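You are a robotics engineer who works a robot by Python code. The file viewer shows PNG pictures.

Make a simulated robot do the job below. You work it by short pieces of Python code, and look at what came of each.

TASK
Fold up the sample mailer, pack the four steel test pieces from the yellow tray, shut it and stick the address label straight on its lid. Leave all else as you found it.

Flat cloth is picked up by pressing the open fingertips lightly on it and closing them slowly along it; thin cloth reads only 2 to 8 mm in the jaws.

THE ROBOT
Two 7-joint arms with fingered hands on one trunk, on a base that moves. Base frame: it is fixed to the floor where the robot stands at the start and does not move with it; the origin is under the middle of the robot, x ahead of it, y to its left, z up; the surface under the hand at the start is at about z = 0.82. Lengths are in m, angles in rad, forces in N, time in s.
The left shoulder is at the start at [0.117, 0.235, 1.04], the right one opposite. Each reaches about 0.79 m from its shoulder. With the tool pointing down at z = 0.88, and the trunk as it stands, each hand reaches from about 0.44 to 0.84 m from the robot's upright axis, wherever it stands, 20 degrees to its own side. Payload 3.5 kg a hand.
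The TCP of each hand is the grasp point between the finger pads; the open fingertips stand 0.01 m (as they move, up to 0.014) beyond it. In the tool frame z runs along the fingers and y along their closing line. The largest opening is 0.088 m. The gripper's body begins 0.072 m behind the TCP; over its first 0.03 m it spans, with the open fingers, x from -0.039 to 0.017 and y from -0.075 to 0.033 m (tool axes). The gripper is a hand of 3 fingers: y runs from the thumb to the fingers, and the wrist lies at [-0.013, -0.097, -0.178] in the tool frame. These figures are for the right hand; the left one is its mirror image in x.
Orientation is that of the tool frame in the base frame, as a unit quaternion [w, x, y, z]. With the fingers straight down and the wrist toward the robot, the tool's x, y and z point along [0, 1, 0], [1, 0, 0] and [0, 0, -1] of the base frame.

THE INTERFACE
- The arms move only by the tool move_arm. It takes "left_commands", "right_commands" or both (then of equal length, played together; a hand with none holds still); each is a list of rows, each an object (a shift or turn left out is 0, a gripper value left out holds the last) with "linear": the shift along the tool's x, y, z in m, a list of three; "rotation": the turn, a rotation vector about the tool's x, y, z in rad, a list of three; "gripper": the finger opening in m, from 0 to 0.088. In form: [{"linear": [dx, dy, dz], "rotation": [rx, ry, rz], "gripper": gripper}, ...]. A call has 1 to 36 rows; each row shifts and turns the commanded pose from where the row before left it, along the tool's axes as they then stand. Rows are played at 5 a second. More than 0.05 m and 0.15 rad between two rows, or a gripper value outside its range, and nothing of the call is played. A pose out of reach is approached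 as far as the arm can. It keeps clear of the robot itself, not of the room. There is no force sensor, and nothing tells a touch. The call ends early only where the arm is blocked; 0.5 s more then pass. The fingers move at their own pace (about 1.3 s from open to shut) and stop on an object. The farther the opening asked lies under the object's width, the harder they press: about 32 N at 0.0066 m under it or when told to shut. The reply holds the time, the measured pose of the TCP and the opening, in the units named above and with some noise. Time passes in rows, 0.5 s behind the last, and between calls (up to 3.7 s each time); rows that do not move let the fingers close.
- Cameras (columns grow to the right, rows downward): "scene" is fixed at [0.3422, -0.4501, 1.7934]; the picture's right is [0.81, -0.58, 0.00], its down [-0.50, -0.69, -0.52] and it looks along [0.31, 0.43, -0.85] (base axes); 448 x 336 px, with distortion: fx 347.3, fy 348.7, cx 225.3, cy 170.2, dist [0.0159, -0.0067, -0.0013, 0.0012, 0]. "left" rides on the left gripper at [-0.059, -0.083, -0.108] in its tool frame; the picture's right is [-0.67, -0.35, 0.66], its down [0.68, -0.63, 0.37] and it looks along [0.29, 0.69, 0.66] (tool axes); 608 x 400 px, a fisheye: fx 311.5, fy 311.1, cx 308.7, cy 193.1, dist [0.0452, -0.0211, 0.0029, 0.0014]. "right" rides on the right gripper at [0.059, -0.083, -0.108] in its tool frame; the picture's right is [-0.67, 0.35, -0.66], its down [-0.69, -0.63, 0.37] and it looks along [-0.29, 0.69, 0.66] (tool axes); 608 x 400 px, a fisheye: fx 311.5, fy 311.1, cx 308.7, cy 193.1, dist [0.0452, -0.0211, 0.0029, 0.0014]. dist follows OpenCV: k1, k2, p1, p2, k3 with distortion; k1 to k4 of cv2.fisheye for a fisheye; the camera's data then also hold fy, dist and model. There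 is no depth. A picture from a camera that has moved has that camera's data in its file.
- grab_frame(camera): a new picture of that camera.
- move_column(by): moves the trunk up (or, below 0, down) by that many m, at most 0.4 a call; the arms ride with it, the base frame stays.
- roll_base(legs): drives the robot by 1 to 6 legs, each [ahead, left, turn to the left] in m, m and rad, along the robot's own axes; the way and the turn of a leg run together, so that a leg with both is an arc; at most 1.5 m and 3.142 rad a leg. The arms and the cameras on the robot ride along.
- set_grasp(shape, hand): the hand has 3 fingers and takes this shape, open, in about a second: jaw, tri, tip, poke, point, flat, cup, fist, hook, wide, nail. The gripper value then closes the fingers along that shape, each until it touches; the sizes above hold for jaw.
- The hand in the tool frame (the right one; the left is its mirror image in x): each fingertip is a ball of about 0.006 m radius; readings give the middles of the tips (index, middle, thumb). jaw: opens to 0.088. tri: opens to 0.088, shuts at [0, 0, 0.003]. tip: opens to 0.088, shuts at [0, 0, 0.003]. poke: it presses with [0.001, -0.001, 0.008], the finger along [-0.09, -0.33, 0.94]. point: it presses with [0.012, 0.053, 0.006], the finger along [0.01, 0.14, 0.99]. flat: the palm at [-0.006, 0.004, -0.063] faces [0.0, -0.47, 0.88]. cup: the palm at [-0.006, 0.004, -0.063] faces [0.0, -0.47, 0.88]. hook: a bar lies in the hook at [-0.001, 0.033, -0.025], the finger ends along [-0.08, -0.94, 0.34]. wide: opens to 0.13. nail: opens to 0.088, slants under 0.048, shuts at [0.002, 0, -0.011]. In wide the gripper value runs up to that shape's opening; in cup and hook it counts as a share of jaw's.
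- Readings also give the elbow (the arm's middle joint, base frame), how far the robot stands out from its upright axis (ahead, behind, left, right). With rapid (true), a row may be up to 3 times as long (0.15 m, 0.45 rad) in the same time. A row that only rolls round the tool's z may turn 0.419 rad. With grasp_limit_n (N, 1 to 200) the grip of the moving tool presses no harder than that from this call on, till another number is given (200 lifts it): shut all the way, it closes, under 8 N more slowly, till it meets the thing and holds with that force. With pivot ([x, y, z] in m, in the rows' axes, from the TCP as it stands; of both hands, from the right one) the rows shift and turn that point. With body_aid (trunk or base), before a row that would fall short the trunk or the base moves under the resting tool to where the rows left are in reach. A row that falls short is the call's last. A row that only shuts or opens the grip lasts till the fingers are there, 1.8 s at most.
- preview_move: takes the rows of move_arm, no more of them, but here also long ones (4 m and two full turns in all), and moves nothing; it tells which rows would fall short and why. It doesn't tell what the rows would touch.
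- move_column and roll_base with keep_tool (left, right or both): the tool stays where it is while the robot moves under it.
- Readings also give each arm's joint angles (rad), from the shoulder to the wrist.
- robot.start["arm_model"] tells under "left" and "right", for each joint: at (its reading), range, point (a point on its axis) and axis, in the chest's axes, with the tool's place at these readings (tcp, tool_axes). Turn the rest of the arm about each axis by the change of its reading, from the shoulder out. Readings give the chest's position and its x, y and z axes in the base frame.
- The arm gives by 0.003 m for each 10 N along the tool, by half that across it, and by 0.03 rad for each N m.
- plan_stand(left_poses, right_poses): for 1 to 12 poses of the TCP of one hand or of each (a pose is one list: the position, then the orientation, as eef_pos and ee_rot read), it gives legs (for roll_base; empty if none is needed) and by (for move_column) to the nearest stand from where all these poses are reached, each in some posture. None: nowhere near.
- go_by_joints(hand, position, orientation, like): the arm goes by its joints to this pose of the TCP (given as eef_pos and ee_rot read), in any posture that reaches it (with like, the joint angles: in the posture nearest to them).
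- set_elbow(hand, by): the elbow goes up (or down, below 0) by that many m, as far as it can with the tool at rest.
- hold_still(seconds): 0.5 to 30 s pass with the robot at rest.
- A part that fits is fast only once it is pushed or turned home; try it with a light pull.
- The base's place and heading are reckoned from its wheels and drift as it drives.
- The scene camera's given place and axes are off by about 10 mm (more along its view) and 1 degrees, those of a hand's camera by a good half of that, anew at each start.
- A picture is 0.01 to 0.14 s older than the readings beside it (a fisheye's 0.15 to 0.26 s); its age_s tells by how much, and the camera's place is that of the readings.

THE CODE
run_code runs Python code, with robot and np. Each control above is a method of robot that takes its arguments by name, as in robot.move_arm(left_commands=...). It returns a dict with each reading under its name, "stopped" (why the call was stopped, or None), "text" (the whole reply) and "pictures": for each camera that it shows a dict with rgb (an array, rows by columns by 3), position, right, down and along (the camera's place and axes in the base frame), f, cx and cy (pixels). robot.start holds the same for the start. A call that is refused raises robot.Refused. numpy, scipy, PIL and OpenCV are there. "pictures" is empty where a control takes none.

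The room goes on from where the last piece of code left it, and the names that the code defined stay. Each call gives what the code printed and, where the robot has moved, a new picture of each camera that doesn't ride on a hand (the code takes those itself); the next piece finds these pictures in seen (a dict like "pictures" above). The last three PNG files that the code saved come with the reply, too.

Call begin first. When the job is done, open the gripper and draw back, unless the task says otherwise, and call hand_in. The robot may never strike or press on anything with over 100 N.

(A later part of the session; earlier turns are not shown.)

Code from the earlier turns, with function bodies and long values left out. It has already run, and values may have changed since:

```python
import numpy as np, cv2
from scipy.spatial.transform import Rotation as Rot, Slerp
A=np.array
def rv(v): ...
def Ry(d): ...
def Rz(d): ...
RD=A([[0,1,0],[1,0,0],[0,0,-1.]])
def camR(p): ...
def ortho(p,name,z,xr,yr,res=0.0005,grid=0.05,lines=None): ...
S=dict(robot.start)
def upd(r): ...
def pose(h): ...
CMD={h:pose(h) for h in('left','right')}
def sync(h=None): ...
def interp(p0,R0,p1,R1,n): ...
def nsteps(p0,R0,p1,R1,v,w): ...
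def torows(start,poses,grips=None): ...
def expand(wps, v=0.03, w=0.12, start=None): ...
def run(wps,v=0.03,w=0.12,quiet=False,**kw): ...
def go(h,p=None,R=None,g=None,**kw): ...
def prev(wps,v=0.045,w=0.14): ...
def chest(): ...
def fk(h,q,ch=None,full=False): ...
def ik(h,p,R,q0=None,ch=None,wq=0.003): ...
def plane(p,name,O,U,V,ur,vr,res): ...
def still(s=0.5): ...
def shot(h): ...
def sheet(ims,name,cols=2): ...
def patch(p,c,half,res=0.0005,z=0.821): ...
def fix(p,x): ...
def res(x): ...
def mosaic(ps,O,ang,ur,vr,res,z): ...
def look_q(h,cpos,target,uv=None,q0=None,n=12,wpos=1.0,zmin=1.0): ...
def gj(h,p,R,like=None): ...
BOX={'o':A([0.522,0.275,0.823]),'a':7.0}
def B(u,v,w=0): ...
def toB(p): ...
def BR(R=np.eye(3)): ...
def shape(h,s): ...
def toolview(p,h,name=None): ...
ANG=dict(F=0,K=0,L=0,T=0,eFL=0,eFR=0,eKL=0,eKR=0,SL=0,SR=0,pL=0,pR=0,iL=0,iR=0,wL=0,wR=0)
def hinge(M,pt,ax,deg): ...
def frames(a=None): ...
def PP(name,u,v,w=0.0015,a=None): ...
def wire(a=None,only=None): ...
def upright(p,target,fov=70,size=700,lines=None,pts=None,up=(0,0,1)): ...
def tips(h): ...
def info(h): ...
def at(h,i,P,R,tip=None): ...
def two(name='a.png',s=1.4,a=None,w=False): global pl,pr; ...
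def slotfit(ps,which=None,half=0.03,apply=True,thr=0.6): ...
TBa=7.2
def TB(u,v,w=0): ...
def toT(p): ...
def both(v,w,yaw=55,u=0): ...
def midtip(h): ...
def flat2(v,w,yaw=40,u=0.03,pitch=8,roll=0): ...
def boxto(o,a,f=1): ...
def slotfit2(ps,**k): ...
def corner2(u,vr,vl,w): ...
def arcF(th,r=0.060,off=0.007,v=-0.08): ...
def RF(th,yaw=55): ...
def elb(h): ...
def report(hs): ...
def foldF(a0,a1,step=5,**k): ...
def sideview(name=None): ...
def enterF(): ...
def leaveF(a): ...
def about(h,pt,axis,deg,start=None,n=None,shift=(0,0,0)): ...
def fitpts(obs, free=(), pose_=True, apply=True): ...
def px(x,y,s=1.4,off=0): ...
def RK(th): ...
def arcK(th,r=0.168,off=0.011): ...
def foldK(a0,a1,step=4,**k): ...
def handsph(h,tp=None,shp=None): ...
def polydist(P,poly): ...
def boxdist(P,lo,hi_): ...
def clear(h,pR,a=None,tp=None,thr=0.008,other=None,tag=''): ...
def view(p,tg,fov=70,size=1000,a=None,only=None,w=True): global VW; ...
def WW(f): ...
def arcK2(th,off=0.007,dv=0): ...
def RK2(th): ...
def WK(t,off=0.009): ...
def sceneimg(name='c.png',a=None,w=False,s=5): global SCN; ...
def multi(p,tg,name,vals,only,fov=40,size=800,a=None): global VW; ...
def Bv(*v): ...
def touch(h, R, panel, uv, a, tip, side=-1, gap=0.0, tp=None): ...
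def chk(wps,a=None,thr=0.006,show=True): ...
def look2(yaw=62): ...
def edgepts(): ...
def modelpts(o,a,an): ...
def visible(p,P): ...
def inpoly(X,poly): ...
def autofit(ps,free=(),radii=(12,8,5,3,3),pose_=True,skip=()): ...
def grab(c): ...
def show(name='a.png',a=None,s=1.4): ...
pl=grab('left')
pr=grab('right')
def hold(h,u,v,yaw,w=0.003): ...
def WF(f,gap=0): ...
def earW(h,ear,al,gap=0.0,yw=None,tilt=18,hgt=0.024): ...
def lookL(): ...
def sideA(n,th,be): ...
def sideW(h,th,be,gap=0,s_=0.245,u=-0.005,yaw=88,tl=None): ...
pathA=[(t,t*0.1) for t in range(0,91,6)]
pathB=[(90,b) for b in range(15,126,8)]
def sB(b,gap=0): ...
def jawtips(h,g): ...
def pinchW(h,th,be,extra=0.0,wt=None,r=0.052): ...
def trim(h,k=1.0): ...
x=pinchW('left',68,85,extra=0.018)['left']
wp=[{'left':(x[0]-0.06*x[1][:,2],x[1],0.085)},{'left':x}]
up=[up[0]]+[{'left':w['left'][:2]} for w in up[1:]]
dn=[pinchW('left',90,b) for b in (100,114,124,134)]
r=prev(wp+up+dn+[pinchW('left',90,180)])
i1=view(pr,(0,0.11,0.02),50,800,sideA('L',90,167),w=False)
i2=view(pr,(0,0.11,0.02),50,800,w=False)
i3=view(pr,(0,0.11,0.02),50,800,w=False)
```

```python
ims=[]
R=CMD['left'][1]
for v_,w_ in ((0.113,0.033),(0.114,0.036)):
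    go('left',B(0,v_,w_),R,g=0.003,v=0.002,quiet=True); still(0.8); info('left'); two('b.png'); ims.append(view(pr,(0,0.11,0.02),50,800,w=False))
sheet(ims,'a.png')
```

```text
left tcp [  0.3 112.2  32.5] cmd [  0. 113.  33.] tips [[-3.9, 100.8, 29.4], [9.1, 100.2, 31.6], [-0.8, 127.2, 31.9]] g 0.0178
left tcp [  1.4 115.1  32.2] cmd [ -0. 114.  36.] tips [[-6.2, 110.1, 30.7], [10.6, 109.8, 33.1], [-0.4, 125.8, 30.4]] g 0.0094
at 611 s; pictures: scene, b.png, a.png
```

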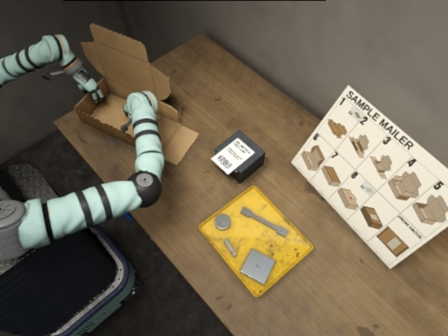

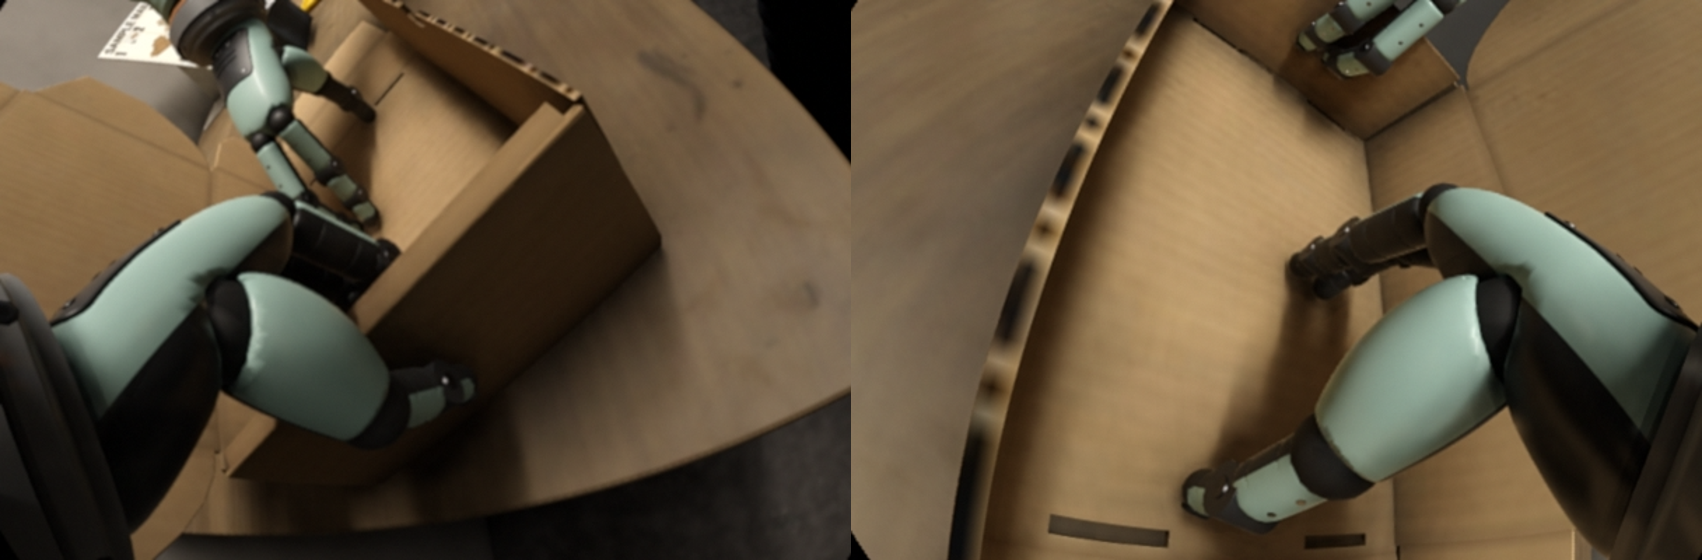

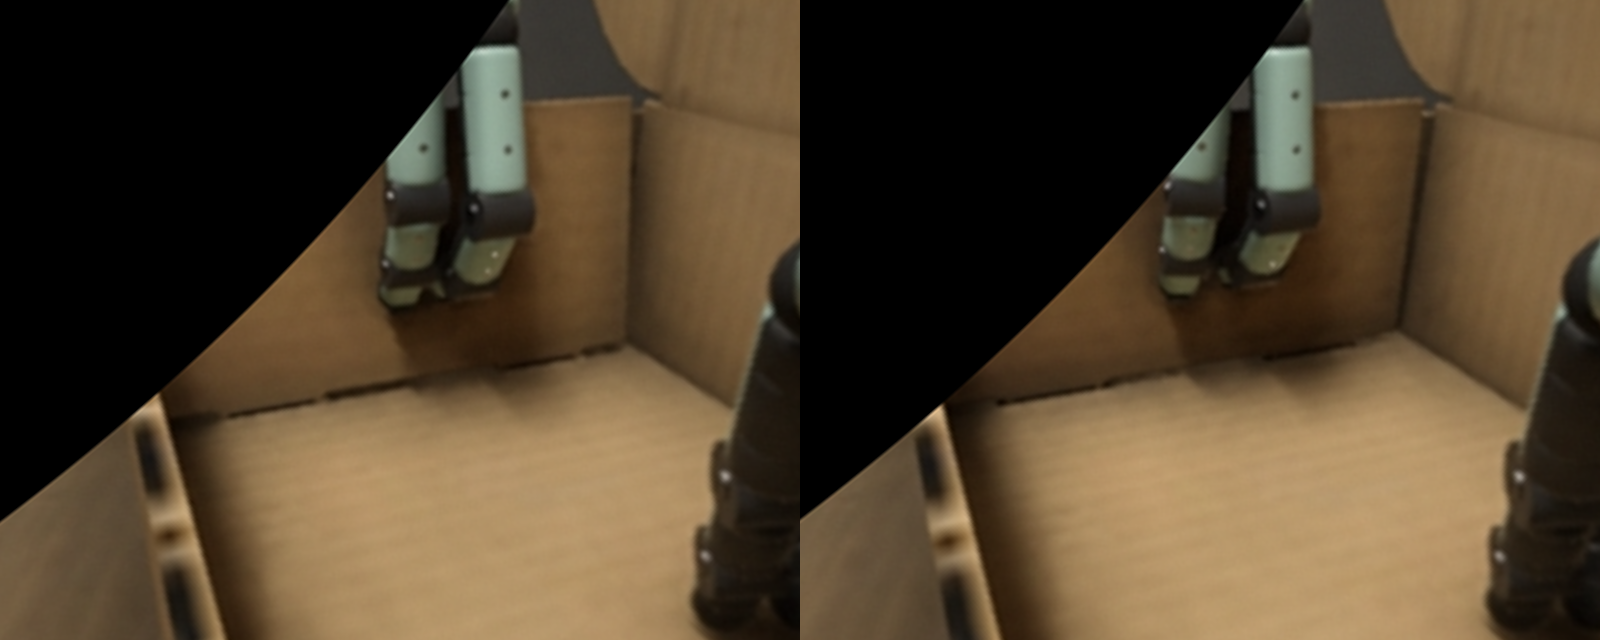

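```python
go('left',B(0,0.115,0.030),R,v=0.002,quiet=True); info('left')
go('left',B(0,0.115,0.032),R,quiet=True); go('left',g=0.05,quiet=True)
go('left',B(0,0.115,0.11),R,v=0.015,quiet=True); go('left',B(-0.01,0.17,0.15),BR(Rz(-72)),g=0.088,quiet=True)
ANG.update(sideA('L',90,180)); ANG.update(eFL=90,eKL=90)
two('b.png'); sheet([view(pr,(0,0.11,0.03),50,800,w=False),view(pl,(0,0.11,0.05),70,800,w=False)],'a.png'); sceneimg('c.png')
```

```text
left tcp [  0.3 115.5  33.8] cmd [  0. 115.  30.] tips [[-1.7, 109.5, 31.3], [9.6, 109.3, 32.9], [0.3, 125.7, 32.7]] g 0.0085
crop 8 11 5
at 623 s; pictures: scene, b.png, a.png, c.png
```

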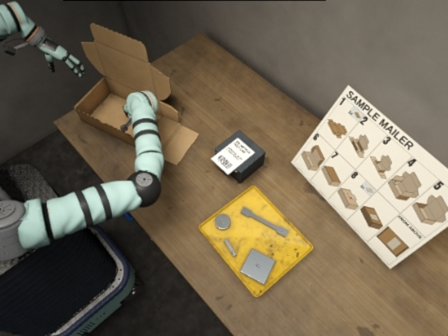

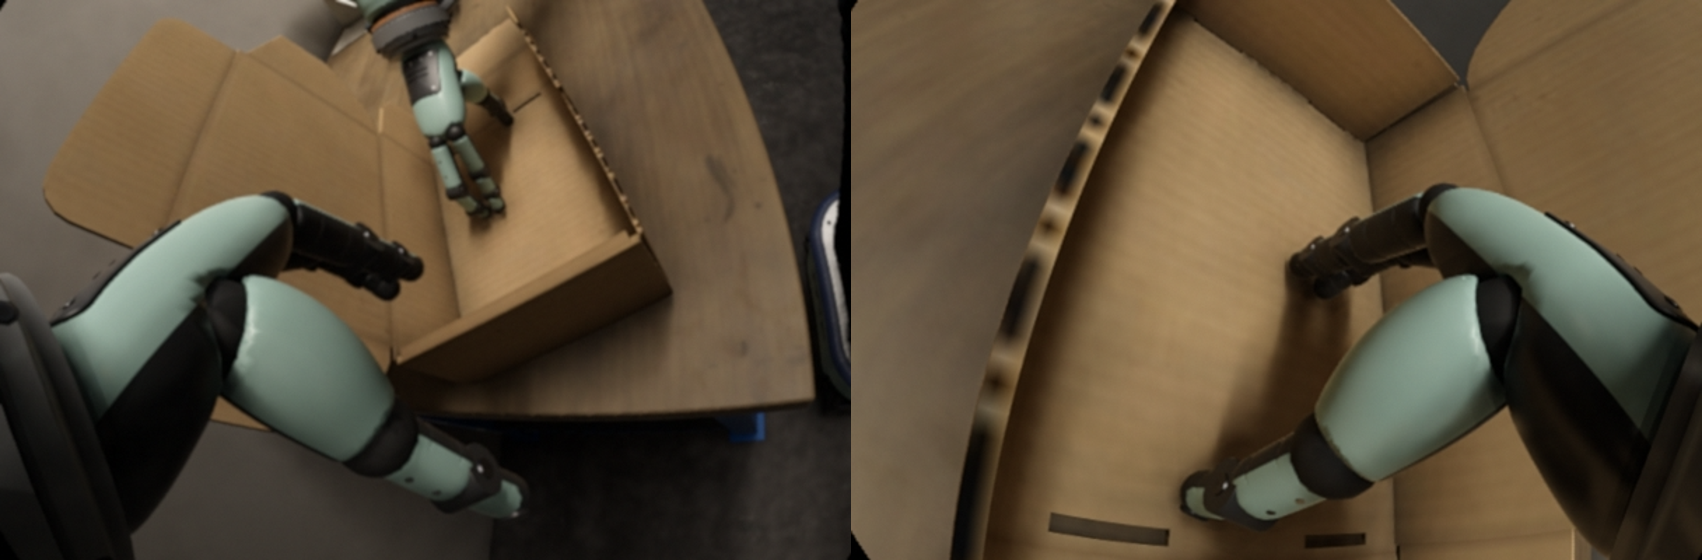

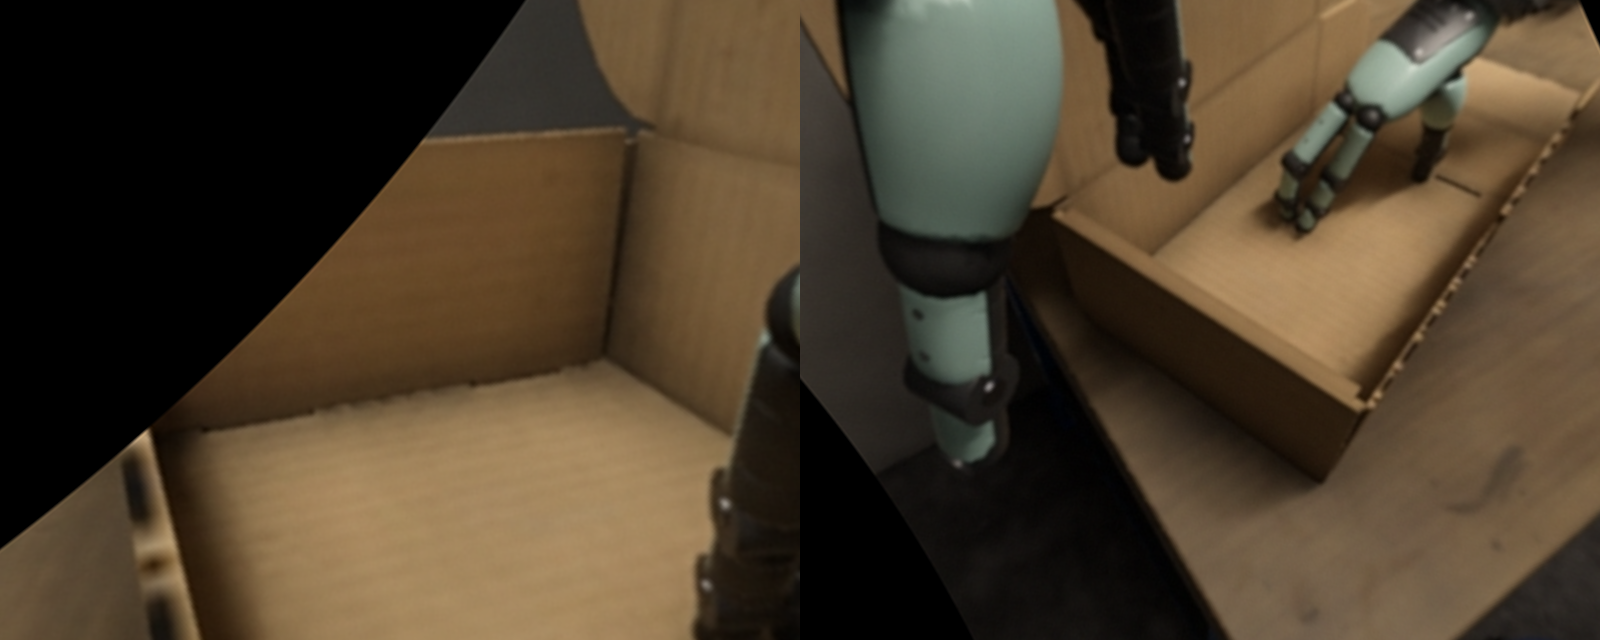

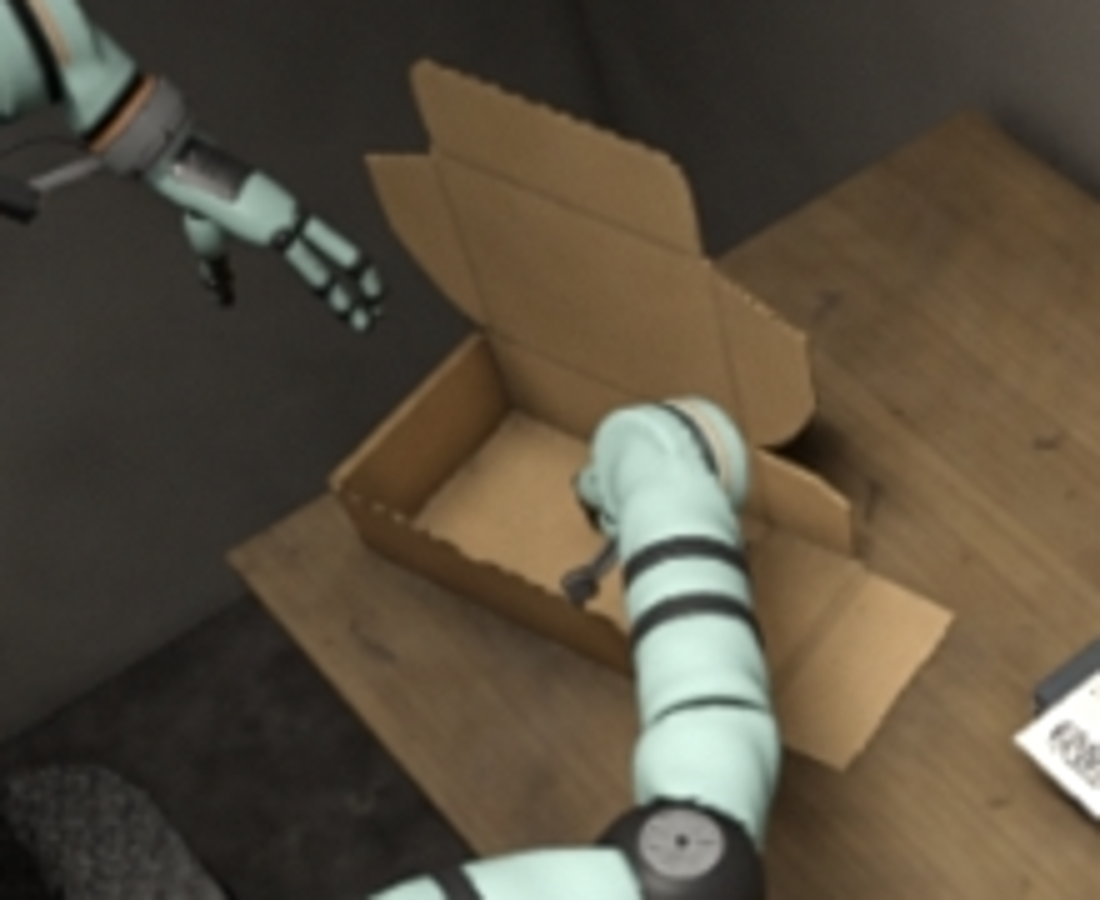

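```python
go('right',CMD['right'][0]+[0,0,0.12],quiet=True); go('right',B(-0.06,-0.25,0.18),BR(Rz(45)))
two(); autofit([pl,pr],['F','K','L','SL','eFR','eKR','SR'],radii=(8,5,3),skip=('eFL','eKL')); show()
def boxpose_path(o1,a1,rel,n=None):
    o0,a0=BOX['o'].copy(),BOX['a']; return None
G=(B(0,0.1155,0.05),BR(Rz(-90)))
def carried(G,o,a): return (o+Rz(a-BOX['a'])@(G[0]-BOX['o']),Rz(a-BOX['a'])@G[1])
tgt_o,tgt_a=TB(-0.065,0.0),TBa-32
mid=[(BOX['o']+(tgt_o-BOX['o'])*f,BOX['a']+(tgt_a-BOX['a'])*g_) for f,g_ in((0.1,0.25),(0.25,0.5),(0.45,0.75),(0.7,1),(1,1))]
wp=[{'left':(G[0]+[0,0,0.06],G[1],0.05)},{'left':G}]
mv=[{'left':carried(G,o,a)} for o,a in mid]
r=prev(wp+mv)
for o,a in mid: print(toT(o+Rz(a)@A([0.071,-0.277,0])),toT(o+Rz(a)@A([0.085,-0.174,0])))
```

```text
right B [ -61.1 -251.2  177.8] err [-1.1 -1.2 -2.2] rerr [ 0.1 -0.   0.1] g 0.0865 elb z 1.13 clear 0.31 [ 1.5  1.2 -1.   1.7  2.2 -1.3  0.1] 
n [650, 590] med res 0.46 table [-0.0082  0.1359] 18.7 {'F': 89.3, 'K': 87.2, 'L': -0.5, 'SL': 89.9, 'eFR': -1.0, 'eKR': -0.0, 'SR': 0.9}
14 rows: every row is in reach
left fingertips at the last pose, as now bent (base frame): [[0.483, 0.332, 0.869], [0.495, 0.323, 0.868], [0.527, 0.418, 0.871]]
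[ 0.0859 -0.1456  0.    ] [ 0.089  -0.0417  0.    ]
[ 0.0161 -0.1814  0.    ] [ 0.0419 -0.0807  0.    ]
[-0.0584 -0.2101  0.    ] [-0.0111 -0.1176  0.    ]
[-0.1345 -0.2318  0.    ] [-0.0681 -0.1518  0.    ]
[-0.1516 -0.2725  0.    ] [-0.0851 -0.1926  0.    ]
at 629 s; pictures: scene, a.png
```

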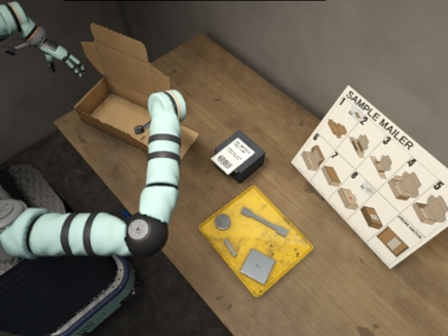

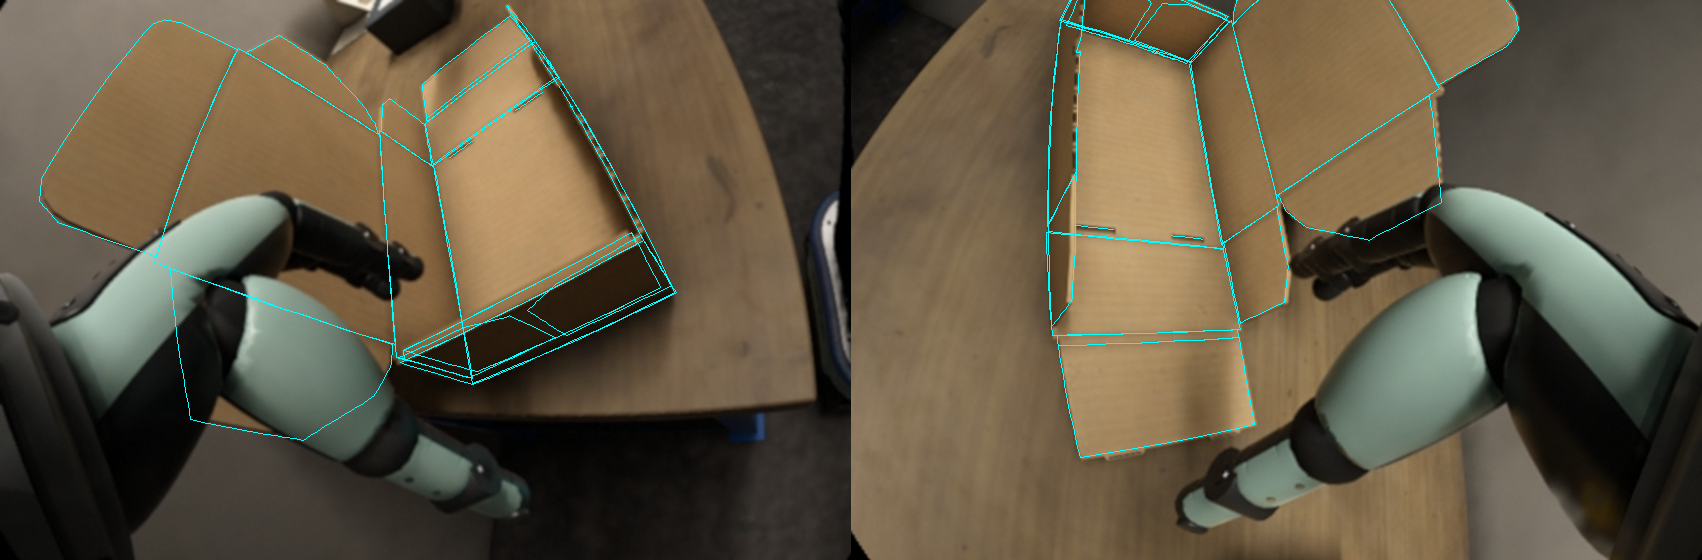

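```python
def TR(R=np.eye(3)): return Rz(TBa)@R@RD
go('right',TB(-0.12,-0.34,0.2),TR(Rz(40)))
run(wp,v=0.02,quiet=True); go('left',g=0.0,grasp_limit_n=20); info('left')
mv=[{'left':(carried(G,o,a)[0]+[0,0,0.002],carried(G,o,a)[1])} for o,a in mid]
run(mv,v=0.008,w=0.04); BOX['o']=tgt_o.copy(); BOX['a']=tgt_a
go('left',CMD['left'][0]-[0,0,0.002],quiet=True); go('left',g=0.05,quiet=True); go('left',CMD['left'][0]+[0,0,0.08],quiet=True,g=0.088)
two(w=True)
```

```text
right B [-259.1 -415.7  197.5] err [-0.4 -0.9 -2.5] rerr [ 0.3  0.1 -0.1] g 0.0865 elb z 1.23 clear 0.49 [ 1.2  2.2 -1.1  2.1  2.6 -1.  -0.4] 
left B [  0.9 117.3  49.7] err [ 0.9  1.8 -0.3] rerr [0.2 0.1 0.2] g 0.004 elb z 0.94 clear 0.26 [ 0.7  0.9 -0.3  1.9  1.9 -1.7  0.1] 
left tcp [  0.9 117.3  49.7] cmd [  0.  115.5  50. ] tips [[-5.0, 112.6, 45.9], [8.9, 111.6, 46.5], [-0.2, 127.7, 48.0]] g 0.004
left B [ -6.9 -37.6  50.8] err [ 1.1 -0.2 -1.2] rerr [-0.1  0.   0.1] g 0.0017 elb z 0.98 clear 0.17 [ 1.2  0.5 -0.6  1.3  2.3 -2.1 -0.5]
at 648 s; pictures: scene, a.png
```

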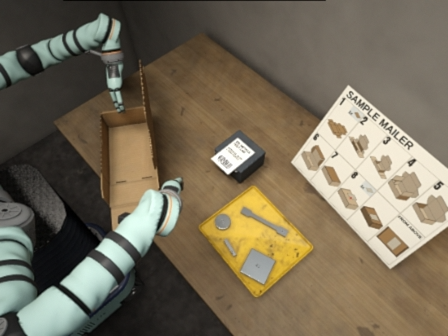

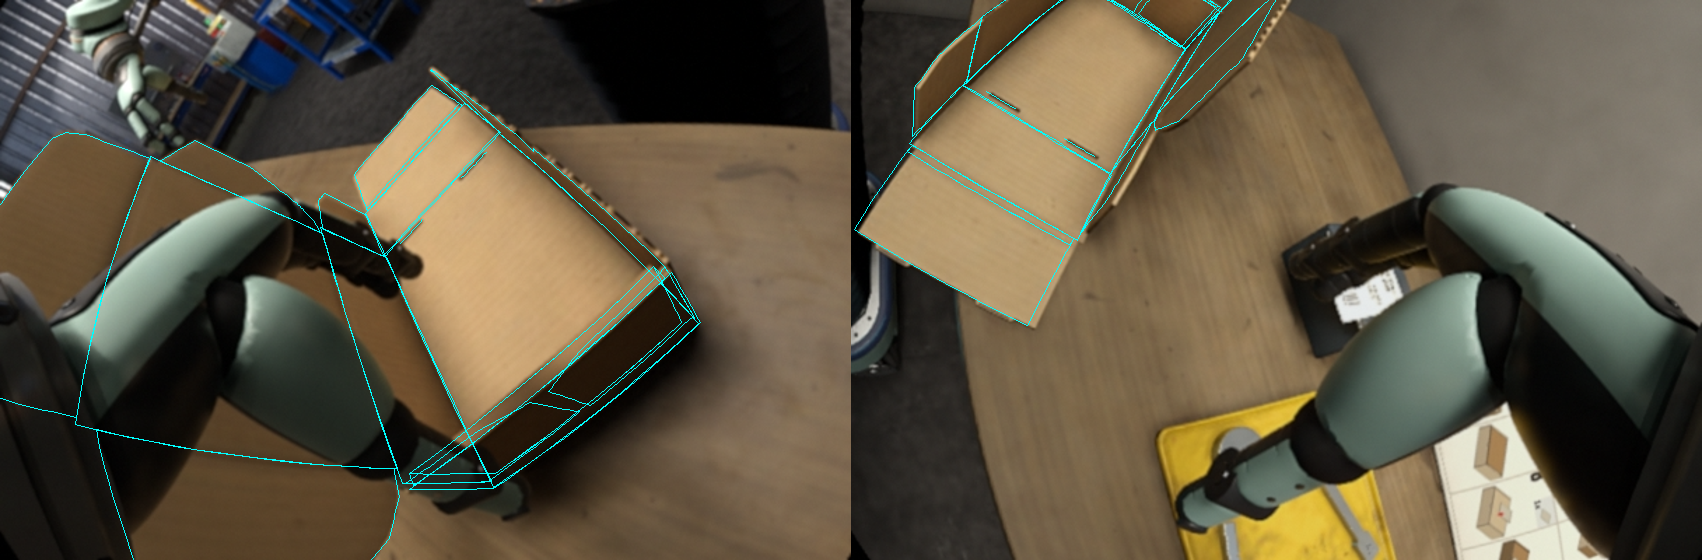

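```python
r=upd(robot.roll_base(legs=[[-0.055,0.0,0]])); print(toT([*S['robot x, y, heading'][:2],0])); sync()
shape('right','flat'); go('right',g=0.088,quiet=True)
def lookR(): return {'right':(B(0.0,-0.23,0.13),BR(Rz(72)@Ry(-3)))}
wp=[{**lookR(),'left':(B(-0.02,0.15,0.15),BR(Rz(-55)))}]
chk(wp); run(wp)
two(); autofit([pl,pr],['F','K','L','SL','eFR','eKR','SR'],radii=(10,6,3),skip=('eFL','eKL')); show()
print(S['right_fingertips'])
```

```text
[-0.5795  0.0537 -0.8225]
right flat [[0.0106, 0.0776, -0.018], [-0.0092, 0.0841, -0.0111], [0.041, 0.0423, -0.0377]] 0.0003
chk {}
left B [-21.5 150.7 149.4] err [-1.5  0.7 -0.6] rerr [-0.3 -0.   0. ] g 0.0814 elb z 1.03 clear 0.24 [ 1.3  0.7 -0.5  1.4  2.2 -1.9 -0.1] 
right B [   1.2 -228.5  131.3] err [1.2 1.5 1.3] rerr [ 0.1 -0.3 -0.3] g 0.0003 elb z 1.20 clear 0.46 [ 1.   1.9 -0.8  2.5  1.7 -0.7  0.5] 
n [611, 678] med res 0.47 table [-0.0619  0.0014] -31.6 {'F': 87.6, 'K': 86.5, 'L': 0.4, 'SL': 89.4, 'eFR': -2.6, 'eKR': -0.5, 'SR': 1.2}
[[0.0101, 0.0815, -0.022], [-0.0088, 0.089, -0.0163], [0.0341, 0.0464, -0.0398]]
at 658 s; pictures: scene, a.png
```

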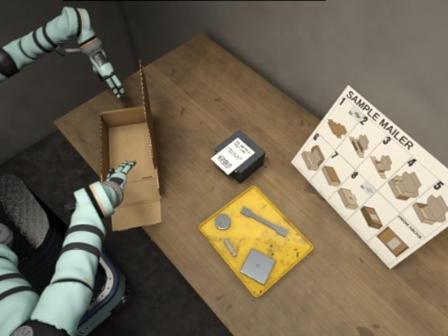

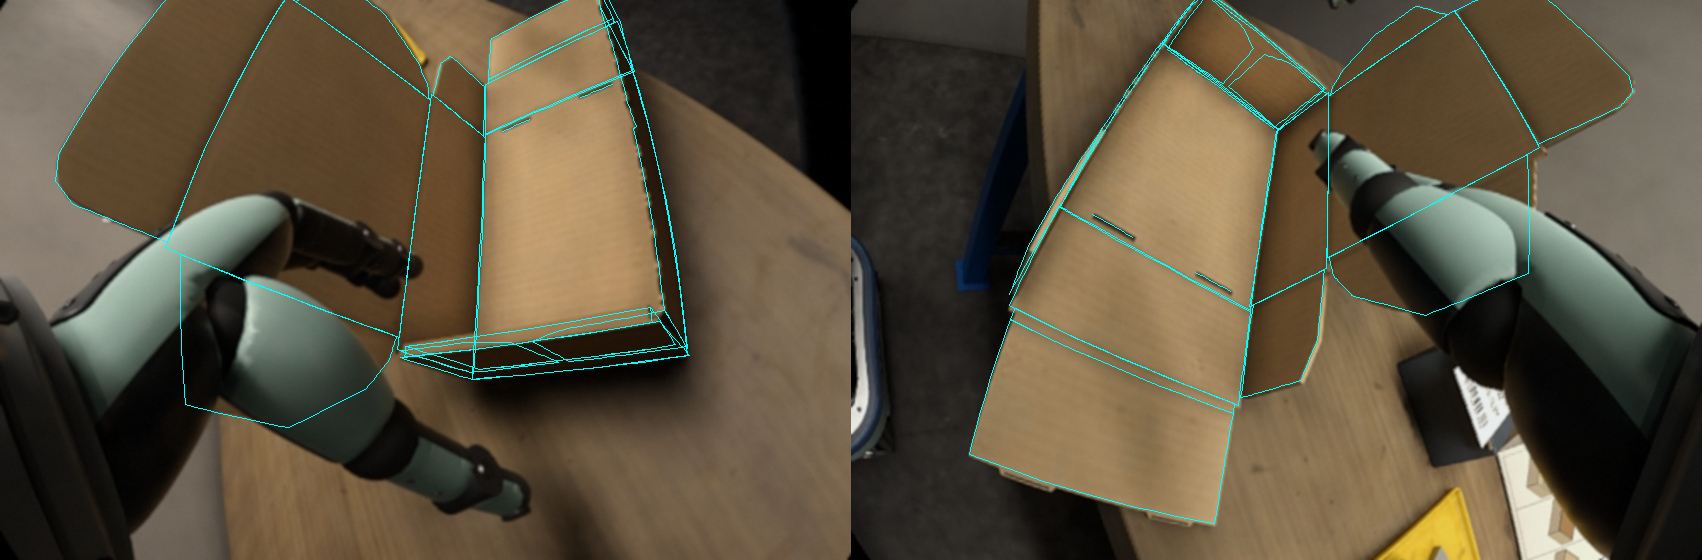

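```python
ANG.update(SR=0,eFR=0,eKR=0)
hold('left',0.0,0.04,-62)
def earplan(h,ear,**k):
    s=1 if ear[2]=='L' else -1
    st=earW(h,ear,0,0.007,**k)[h]
    wp=[{h:(st[0]+Bv(0,s*0.045,0.07),st[1])},{h:(st[0]+Bv(0,s*0.04,0),st[1])},{h:st}]
    for al in (0,60,122): x=earW(h,ear,al,**k); clear(h,x[h],{ear:al},tag=al)
    c=chk(wp); r=prev(wp+[earW(h,ear,a,**k) for a in range(0,125,15)])
    return wp,(c>0.002 and 'every row' in r['text'])
wp,ok=earplan('right','eKR',hgt=0.032,tilt=12)
if ok:
    run(wp[:2],quiet=True); run(wp[2:],v=0.012)
    run([earW('right','eKR',a,hgt=0.032,tilt=12) for a in range(0,123,6)]); two('a.png',w=True,a={'eKR':120})
    run([earW('right','eKR',a,hgt=0.032,tilt=12) for a in range(112,63,-8)],quiet=True); two('b.png',w=True,a={'eKR':90})
```

```text
chk {'l:idxtip-base': (4, 0.95), 'l:midtip-base': (4, 0.95), 'l:thbtip-base': (6, 0.95)}
left tcp [-0.2 40.8  8.2] cmd [ 0. 40.  3.] tips [[18.3, -4.5, 6.2], [32.1, -0.5, 6.9], [-24.1, 85.3, 6.2]] g 0.0809
elbow 0.14
0 {'idx-eKR': 1, 'idxtip-eKR': 0}
60 {'idxtip-eKR': 0, 'midtip-eKR': 0}
122 {'midtip-eKR': 0}
chk {}
16 rows: every row is in reach
right fingertips at the last pose, as now bent (base frame): [[0.438, 0.169, 0.861], [0.457, 0.161, 0.857], [0.394, 0.159, 0.872]]
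right B [ 117.6 -244.4   -3.3] err [0.7 0.4 2.6] rerr [-0.1 -0.2 -0.1] g 0.0003 elb z 1.07 clear 0.31 [ 0.8  1.5 -0.8  1.7  2.6 -0.9 -1. ] 
right B [   3.1 -174.6    1.5] err [1.7 0.6 3.3] rerr [ 0.3  0.2 -0.1] g 0.0805 elb z 1.05 clear 0.31 [ 0.6  1.4 -0.8  2.4  0.8 -0.7  1. ]
at 678 s; pictures: scene, a.png, b.png
```

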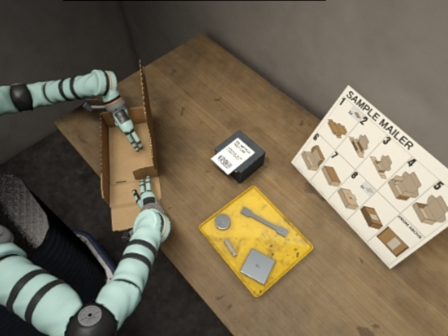

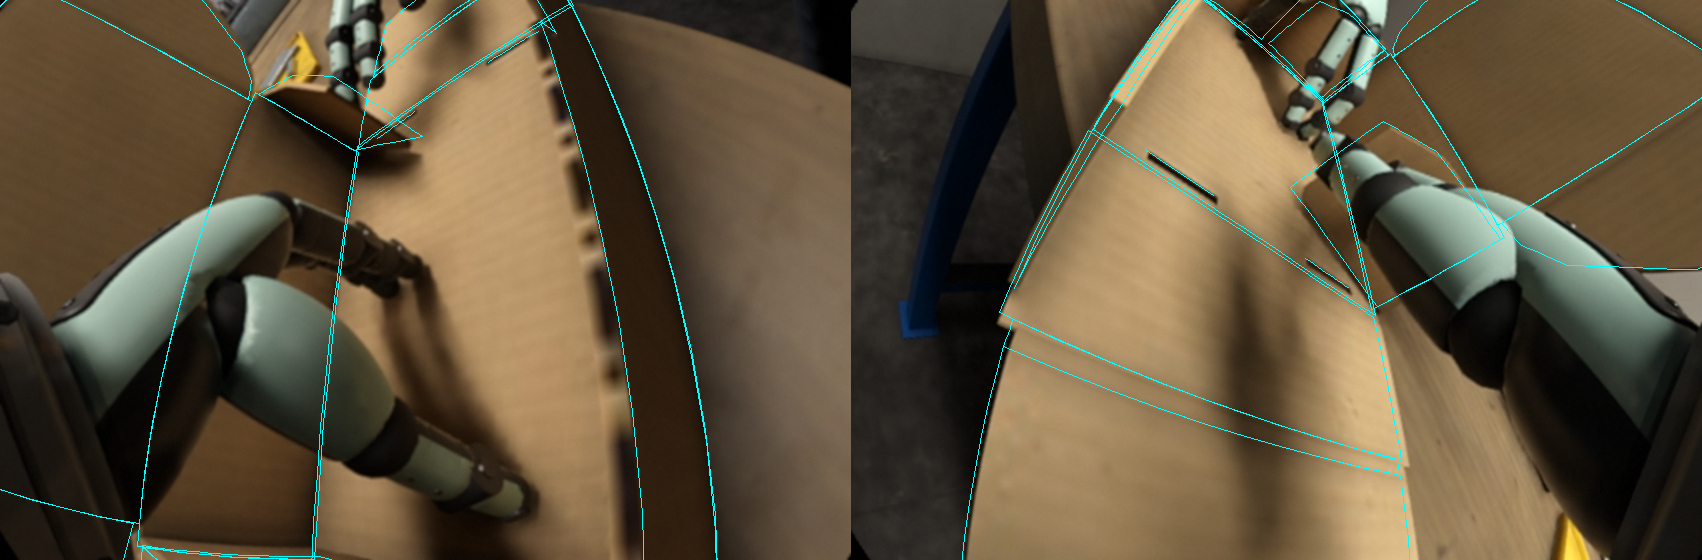

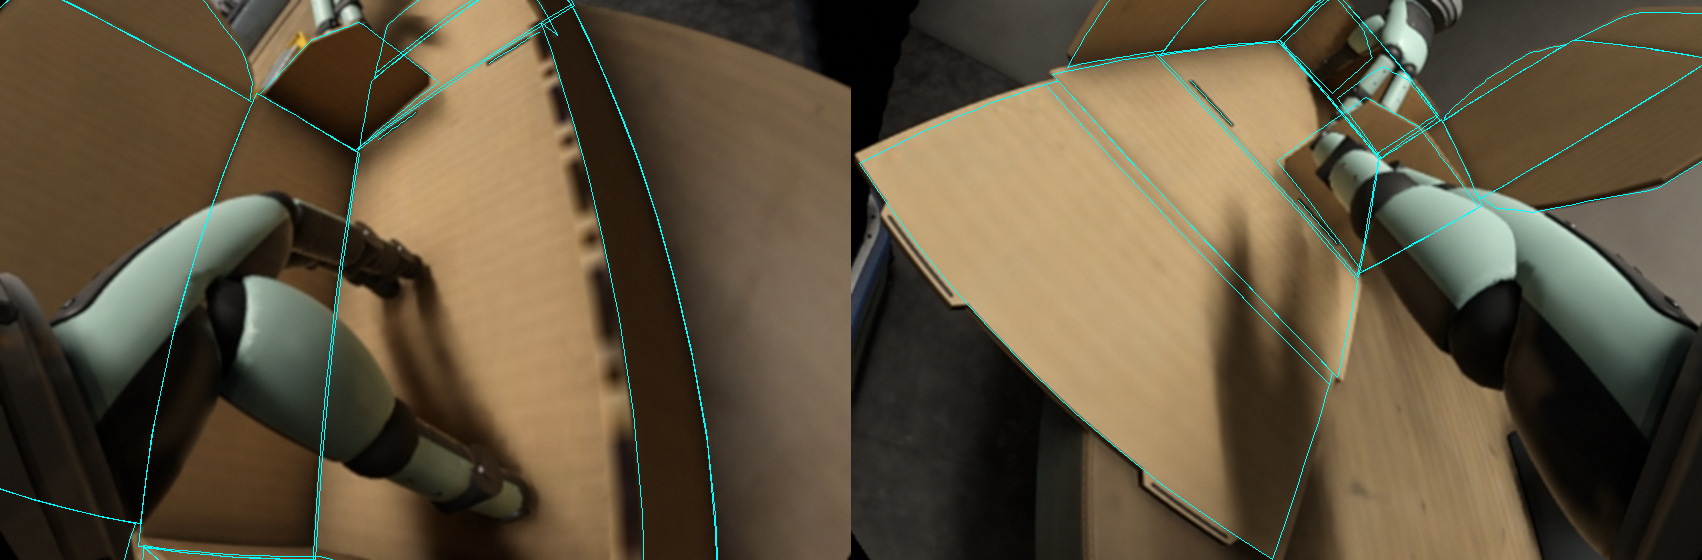

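```python
ANG.update(eKR=90,F=89.5)
CMD['right']=(CMD['right'][0]+Bv(0.001,0.0005,0.003),CMD['right'][1])
go('right',CMD['right'][0]+Bv(0,-0.07,0.03),quiet=True)
wp,ok=earplan('right','eFR',hgt=0.028,tilt=22)
if ok:
    run(wp[:2]); run(wp[2:],v=0.012)
    run([earW('right','eFR',a,hgt=0.028,tilt=22) for a in range(0,121,6)]); two('a.png',w=True,a={'eFR':120})
    run([earW('right','eFR',a,hgt=0.028,tilt=22) for a in range(112,63,-8)],quiet=True); two('b.png',w=True,a={'eFR':90})
```

```text
0 {'mid-eFR': 1, 'midtip-eFR': 0}
60 {'midtip-eFR': 0}
122 {'idxtip-eFR': 3, 'midtip-eFR': 0}
chk {}
16 rows: right hand would fall short: row 4 (row 4: joint 1, 4 at its end (1 is at the shoulder); short by 0.018 m and 0.017 rad; another posture of the arm reaches the last pose; with body_aid the robot looks for a place from which the rows are in reach)
right fingertips at the last pose, as now bent (base frame): [[0.381, 0.19, 0.853], [0.401, 0.197, 0.851], [0.351, 0.156, 0.858]]
at 682 s; pictures: scene
```

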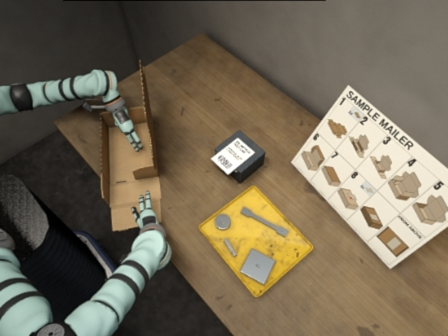

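```python
wp=wp[1:]
c=chk(wp); r=prev(wp+[earW('right','eFR',a,hgt=0.028,tilt=22) for a in range(0,125,15)])
if c>0.002 and 'every row' in r['text']:
    run(wp[:1],v=0.02); run(wp[1:],v=0.012)
    run([earW('right','eFR',a,hgt=0.028,tilt=22) for a in range(0,121,6)]); two('a.png',w=True,a={'eFR':120})
    run([earW('right','eFR',a,hgt=0.028,tilt=22) for a in range(112,63,-8)],quiet=True); two('b.png',w=True,a={'eFR':90})
```

```text
chk {}
14 rows: every row is in reach
right fingertips at the last pose, as now bent (base frame): [[0.381, 0.19, 0.853], [0.401, 0.197, 0.851], [0.351, 0.156, 0.858]]
right B [-108.7 -284.9  -18.8] err [-0.8  2.3 -0.1] rerr [ 0.1  0.1 -0. ] g 0.0805 elb z 1.09 clear 0.45 [-0.6  1.5 -0.1  2.5  2.3 -0.  -1.4] 
right B [-108.3 -245.9  -20.3] err [-0.4  1.4 -1.6] rerr [-0.   0.1 -0.1] g 0.0805 elb z 1.09 clear 0.40 [-0.1  1.6 -0.5  2.5  2.8  0.2 -1.9] 
right B [ -13.8 -166.5  -20.5] err [-1.5  1.  -2.4] rerr [ 0.1  0.2 -0.1] g 0.0805 elb z 1.04 clear 0.29 [ 0.7  1.4 -1.   2.   2.4 -0.5 -1.1]
at 699 s; pictures: scene, a.png, b.png
```

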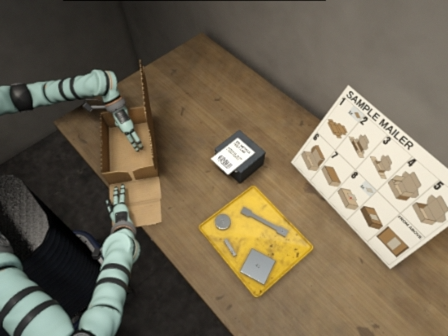

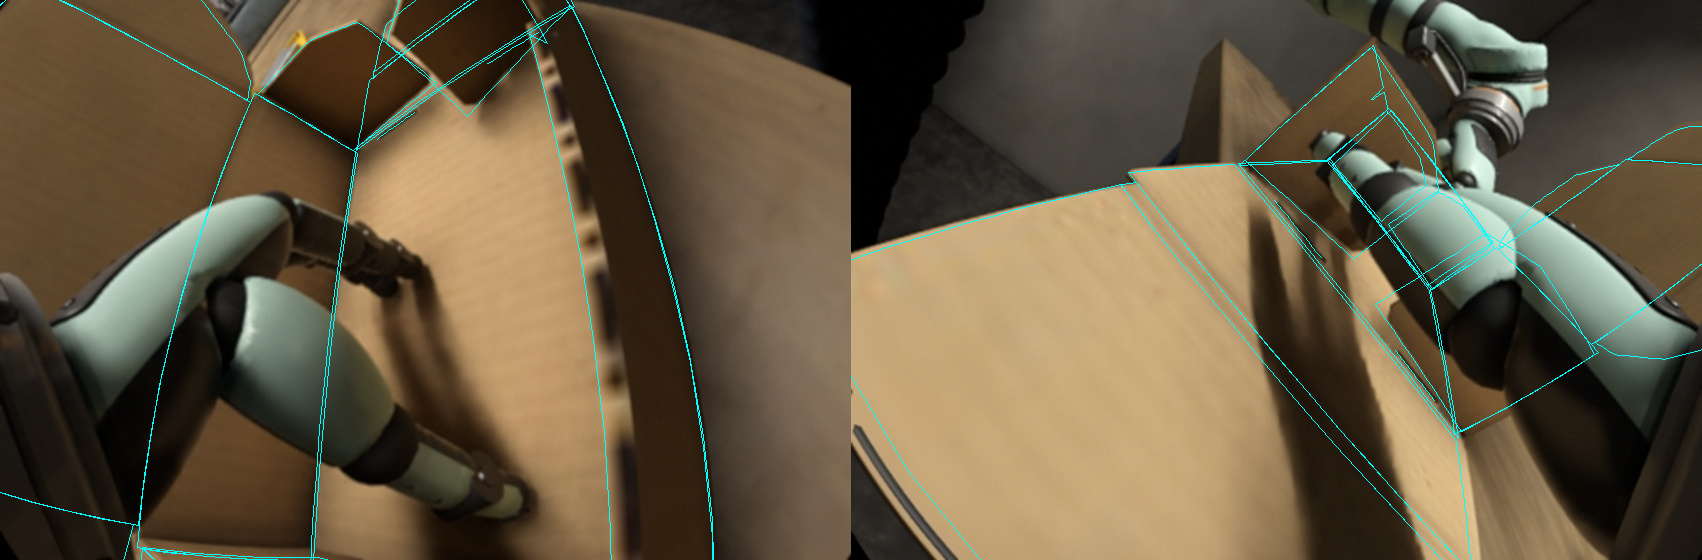

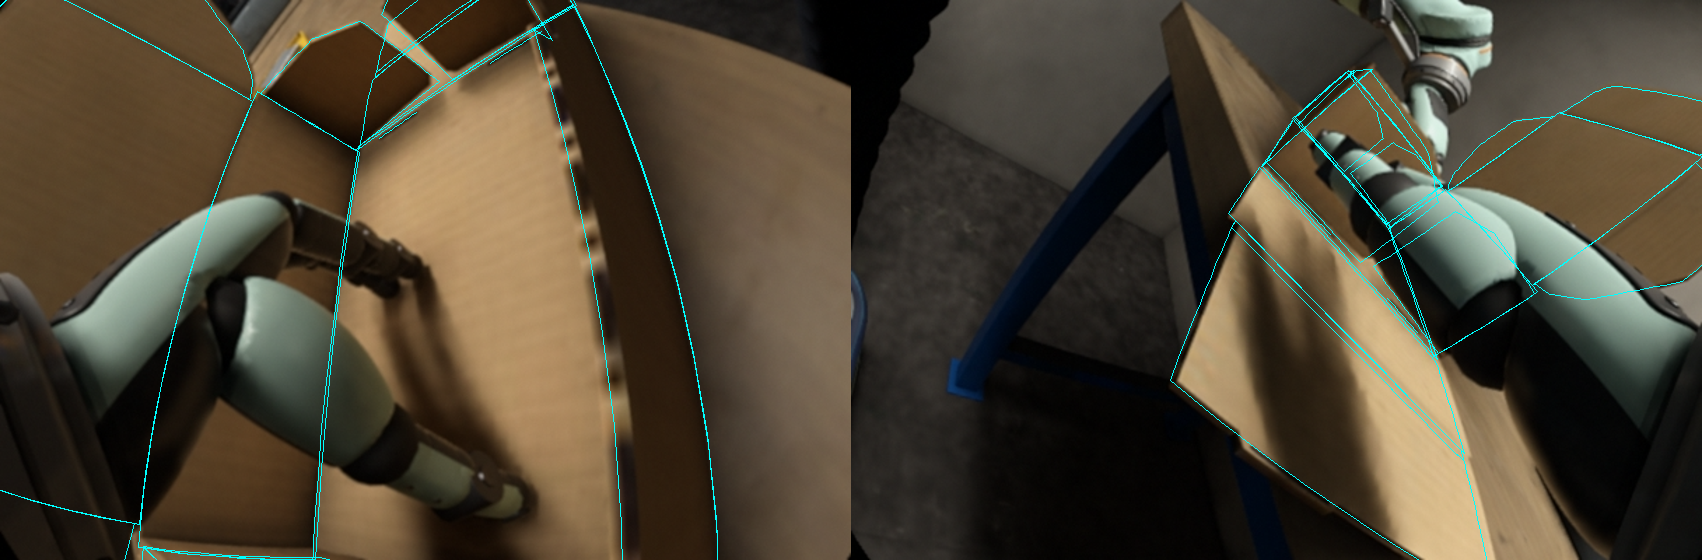

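```python
ANG.update(eFR=91)
CMD['right']=(CMD['right'][0]+Bv(-0.001,0.001,-0.0015),CMD['right'][1])
go('right',CMD['right'][0]+Bv(0.02,-0.14,0.02))
def sR(t,b,gap=0): return sideW('right',t,b,gap=gap,u=np.interp(t,[8,40],[-0.036,-0.005]),s_=0.247)
st=sR(0,0,0.012)['right']
wp=[{'right':(st[0]+Bv(0,-0.06,0.06),st[1])},{'right':(st[0]+Bv(0,-0.06,0),st[1])},{'right':st}]
c=chk(wp,thr=0.012)
for t,b in pathA[::3]+pathB[::3]: clear('right',sR(t,b)['right'],sideA('R',t,b),other=CMD['left'],tag=(t,b),thr=0.006)
clear('left',pose('left'),sideA('R',90,90),thr=0.015)
r=prev(wp+[sR(t,b) for t,b in pathA+pathB])
```

```text
right B [ -16.5 -363.1    4. ] err [ 0.8 -2.   0.3] rerr [ 0.1  0.2 -0. ] g 0.0805 elb z 1.04 clear 0.47 [-0.6  1.3  0.4  2.1  2.6 -0.9 -1.2] 
chk {'r:idx-iR': (11, 0.94), 'r:midtip-table': (9, 0.94)}
(0, 0.0) {'idx-iR': 0, 'idxtip-iR': 4, 'mid-iR': 5}
(18, 1.8) {'idx-iR': 0, 'idxtip-iR': 2, 'mid-iR': 4, 'midtip-iR': 4}
(36, 3.6) {'idx-iR': 1, 'idxtip-iR': 0, 'mid-iR': 3, 'midtip-iR': 0}
(54, 5.4) {'idxtip-iR': 3, 'midtip-iR': 0}
(72, 7.2) {'idxtip-iR': 5, 'midtip-iR': 0}
(90, 9.0) {'midtip-iR': 0}
(90, 15) {'midtip-iR': 0}
(90, 39) {'midtip-iR': 0}
(90, 63) {'midtip-iR': 0}
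(90, 87) {'midtip-iR': 0}
(90, 111) {'midtip-iR': 0}
 {'idxtip-base': -1, 'midtip-base': 0, 'thbtip-base': -1, 'idxtip-table': 2, 'midtip-table': 3, 'thbtip-table': 2}
36 rows: every row is in reach
right fingertips at the last pose, as now bent (base frame): [[0.42, 0.212, 0.895], [0.438, 0.206, 0.886], [0.385, 0.197, 0.921]]
at 703 s; pictures: scene
```

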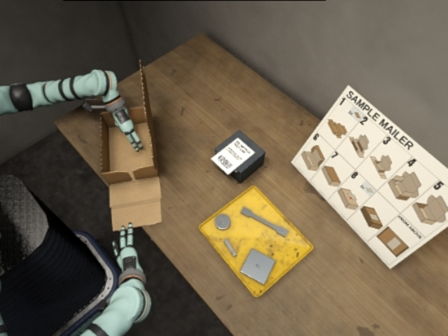

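```python
run(wp[:2],v=0.025); run(wp[2:],v=0.012)
run([sR(t,b) for t,b in pathA[:9]]); two('a.png',w=True,a=sideA('R',48,5))
run([sR(t,b) for t,b in pathA[9:]]); two('b.png',w=True,a=sideA('R',90,9)); info('left')
```

```text
right B [ -37.4 -353.2 -100.4] err [-0.3 -0.4 -0.6] rerr [ 0.1  0.3 -0.1] g 0.0805 elb z 0.88 clear 0.44 [-0.3  0.6  0.3  1.7  2.7 -1.4 -1.4] 
right B [ -38.5 -292.2  -99.6] err [-1.4  0.5  0.2] rerr [ 0.   0.2 -0.2] g 0.0805 elb z 0.86 clear 0.42 [-0.3  0.5  0.2  1.8  2.5 -1.3 -1.4] 
right B [  -5.3 -277.4   42.1] err [ 1.7  0.1 -0.7] rerr [ 0.  -0.1  0. ] g 0.0001 elb z 0.98 clear 0.40 [-0.3  1.1  0.3  2.2  2.1 -0.9 -0.7] 
right B [  -7.5 -202.1   92.9] err [ 0.6 -0.2  0.6] rerr [ 0.1 -0.2 -0.3] g 0.0001 elb z 1.07 clear 0.35 [ 0.3  1.5 -0.2  2.3  1.8 -0.8  0. ] 
left tcp [ 0.8 39.2  9.6] cmd [ 0. 40.  3.] tips [[19.4, -6.1, 7.9], [31.4, -1.4, 8.5], [-22.1, 83.4, 7.6]] g 0.08
at 716 s; pictures: scene, a.png, b.png
```

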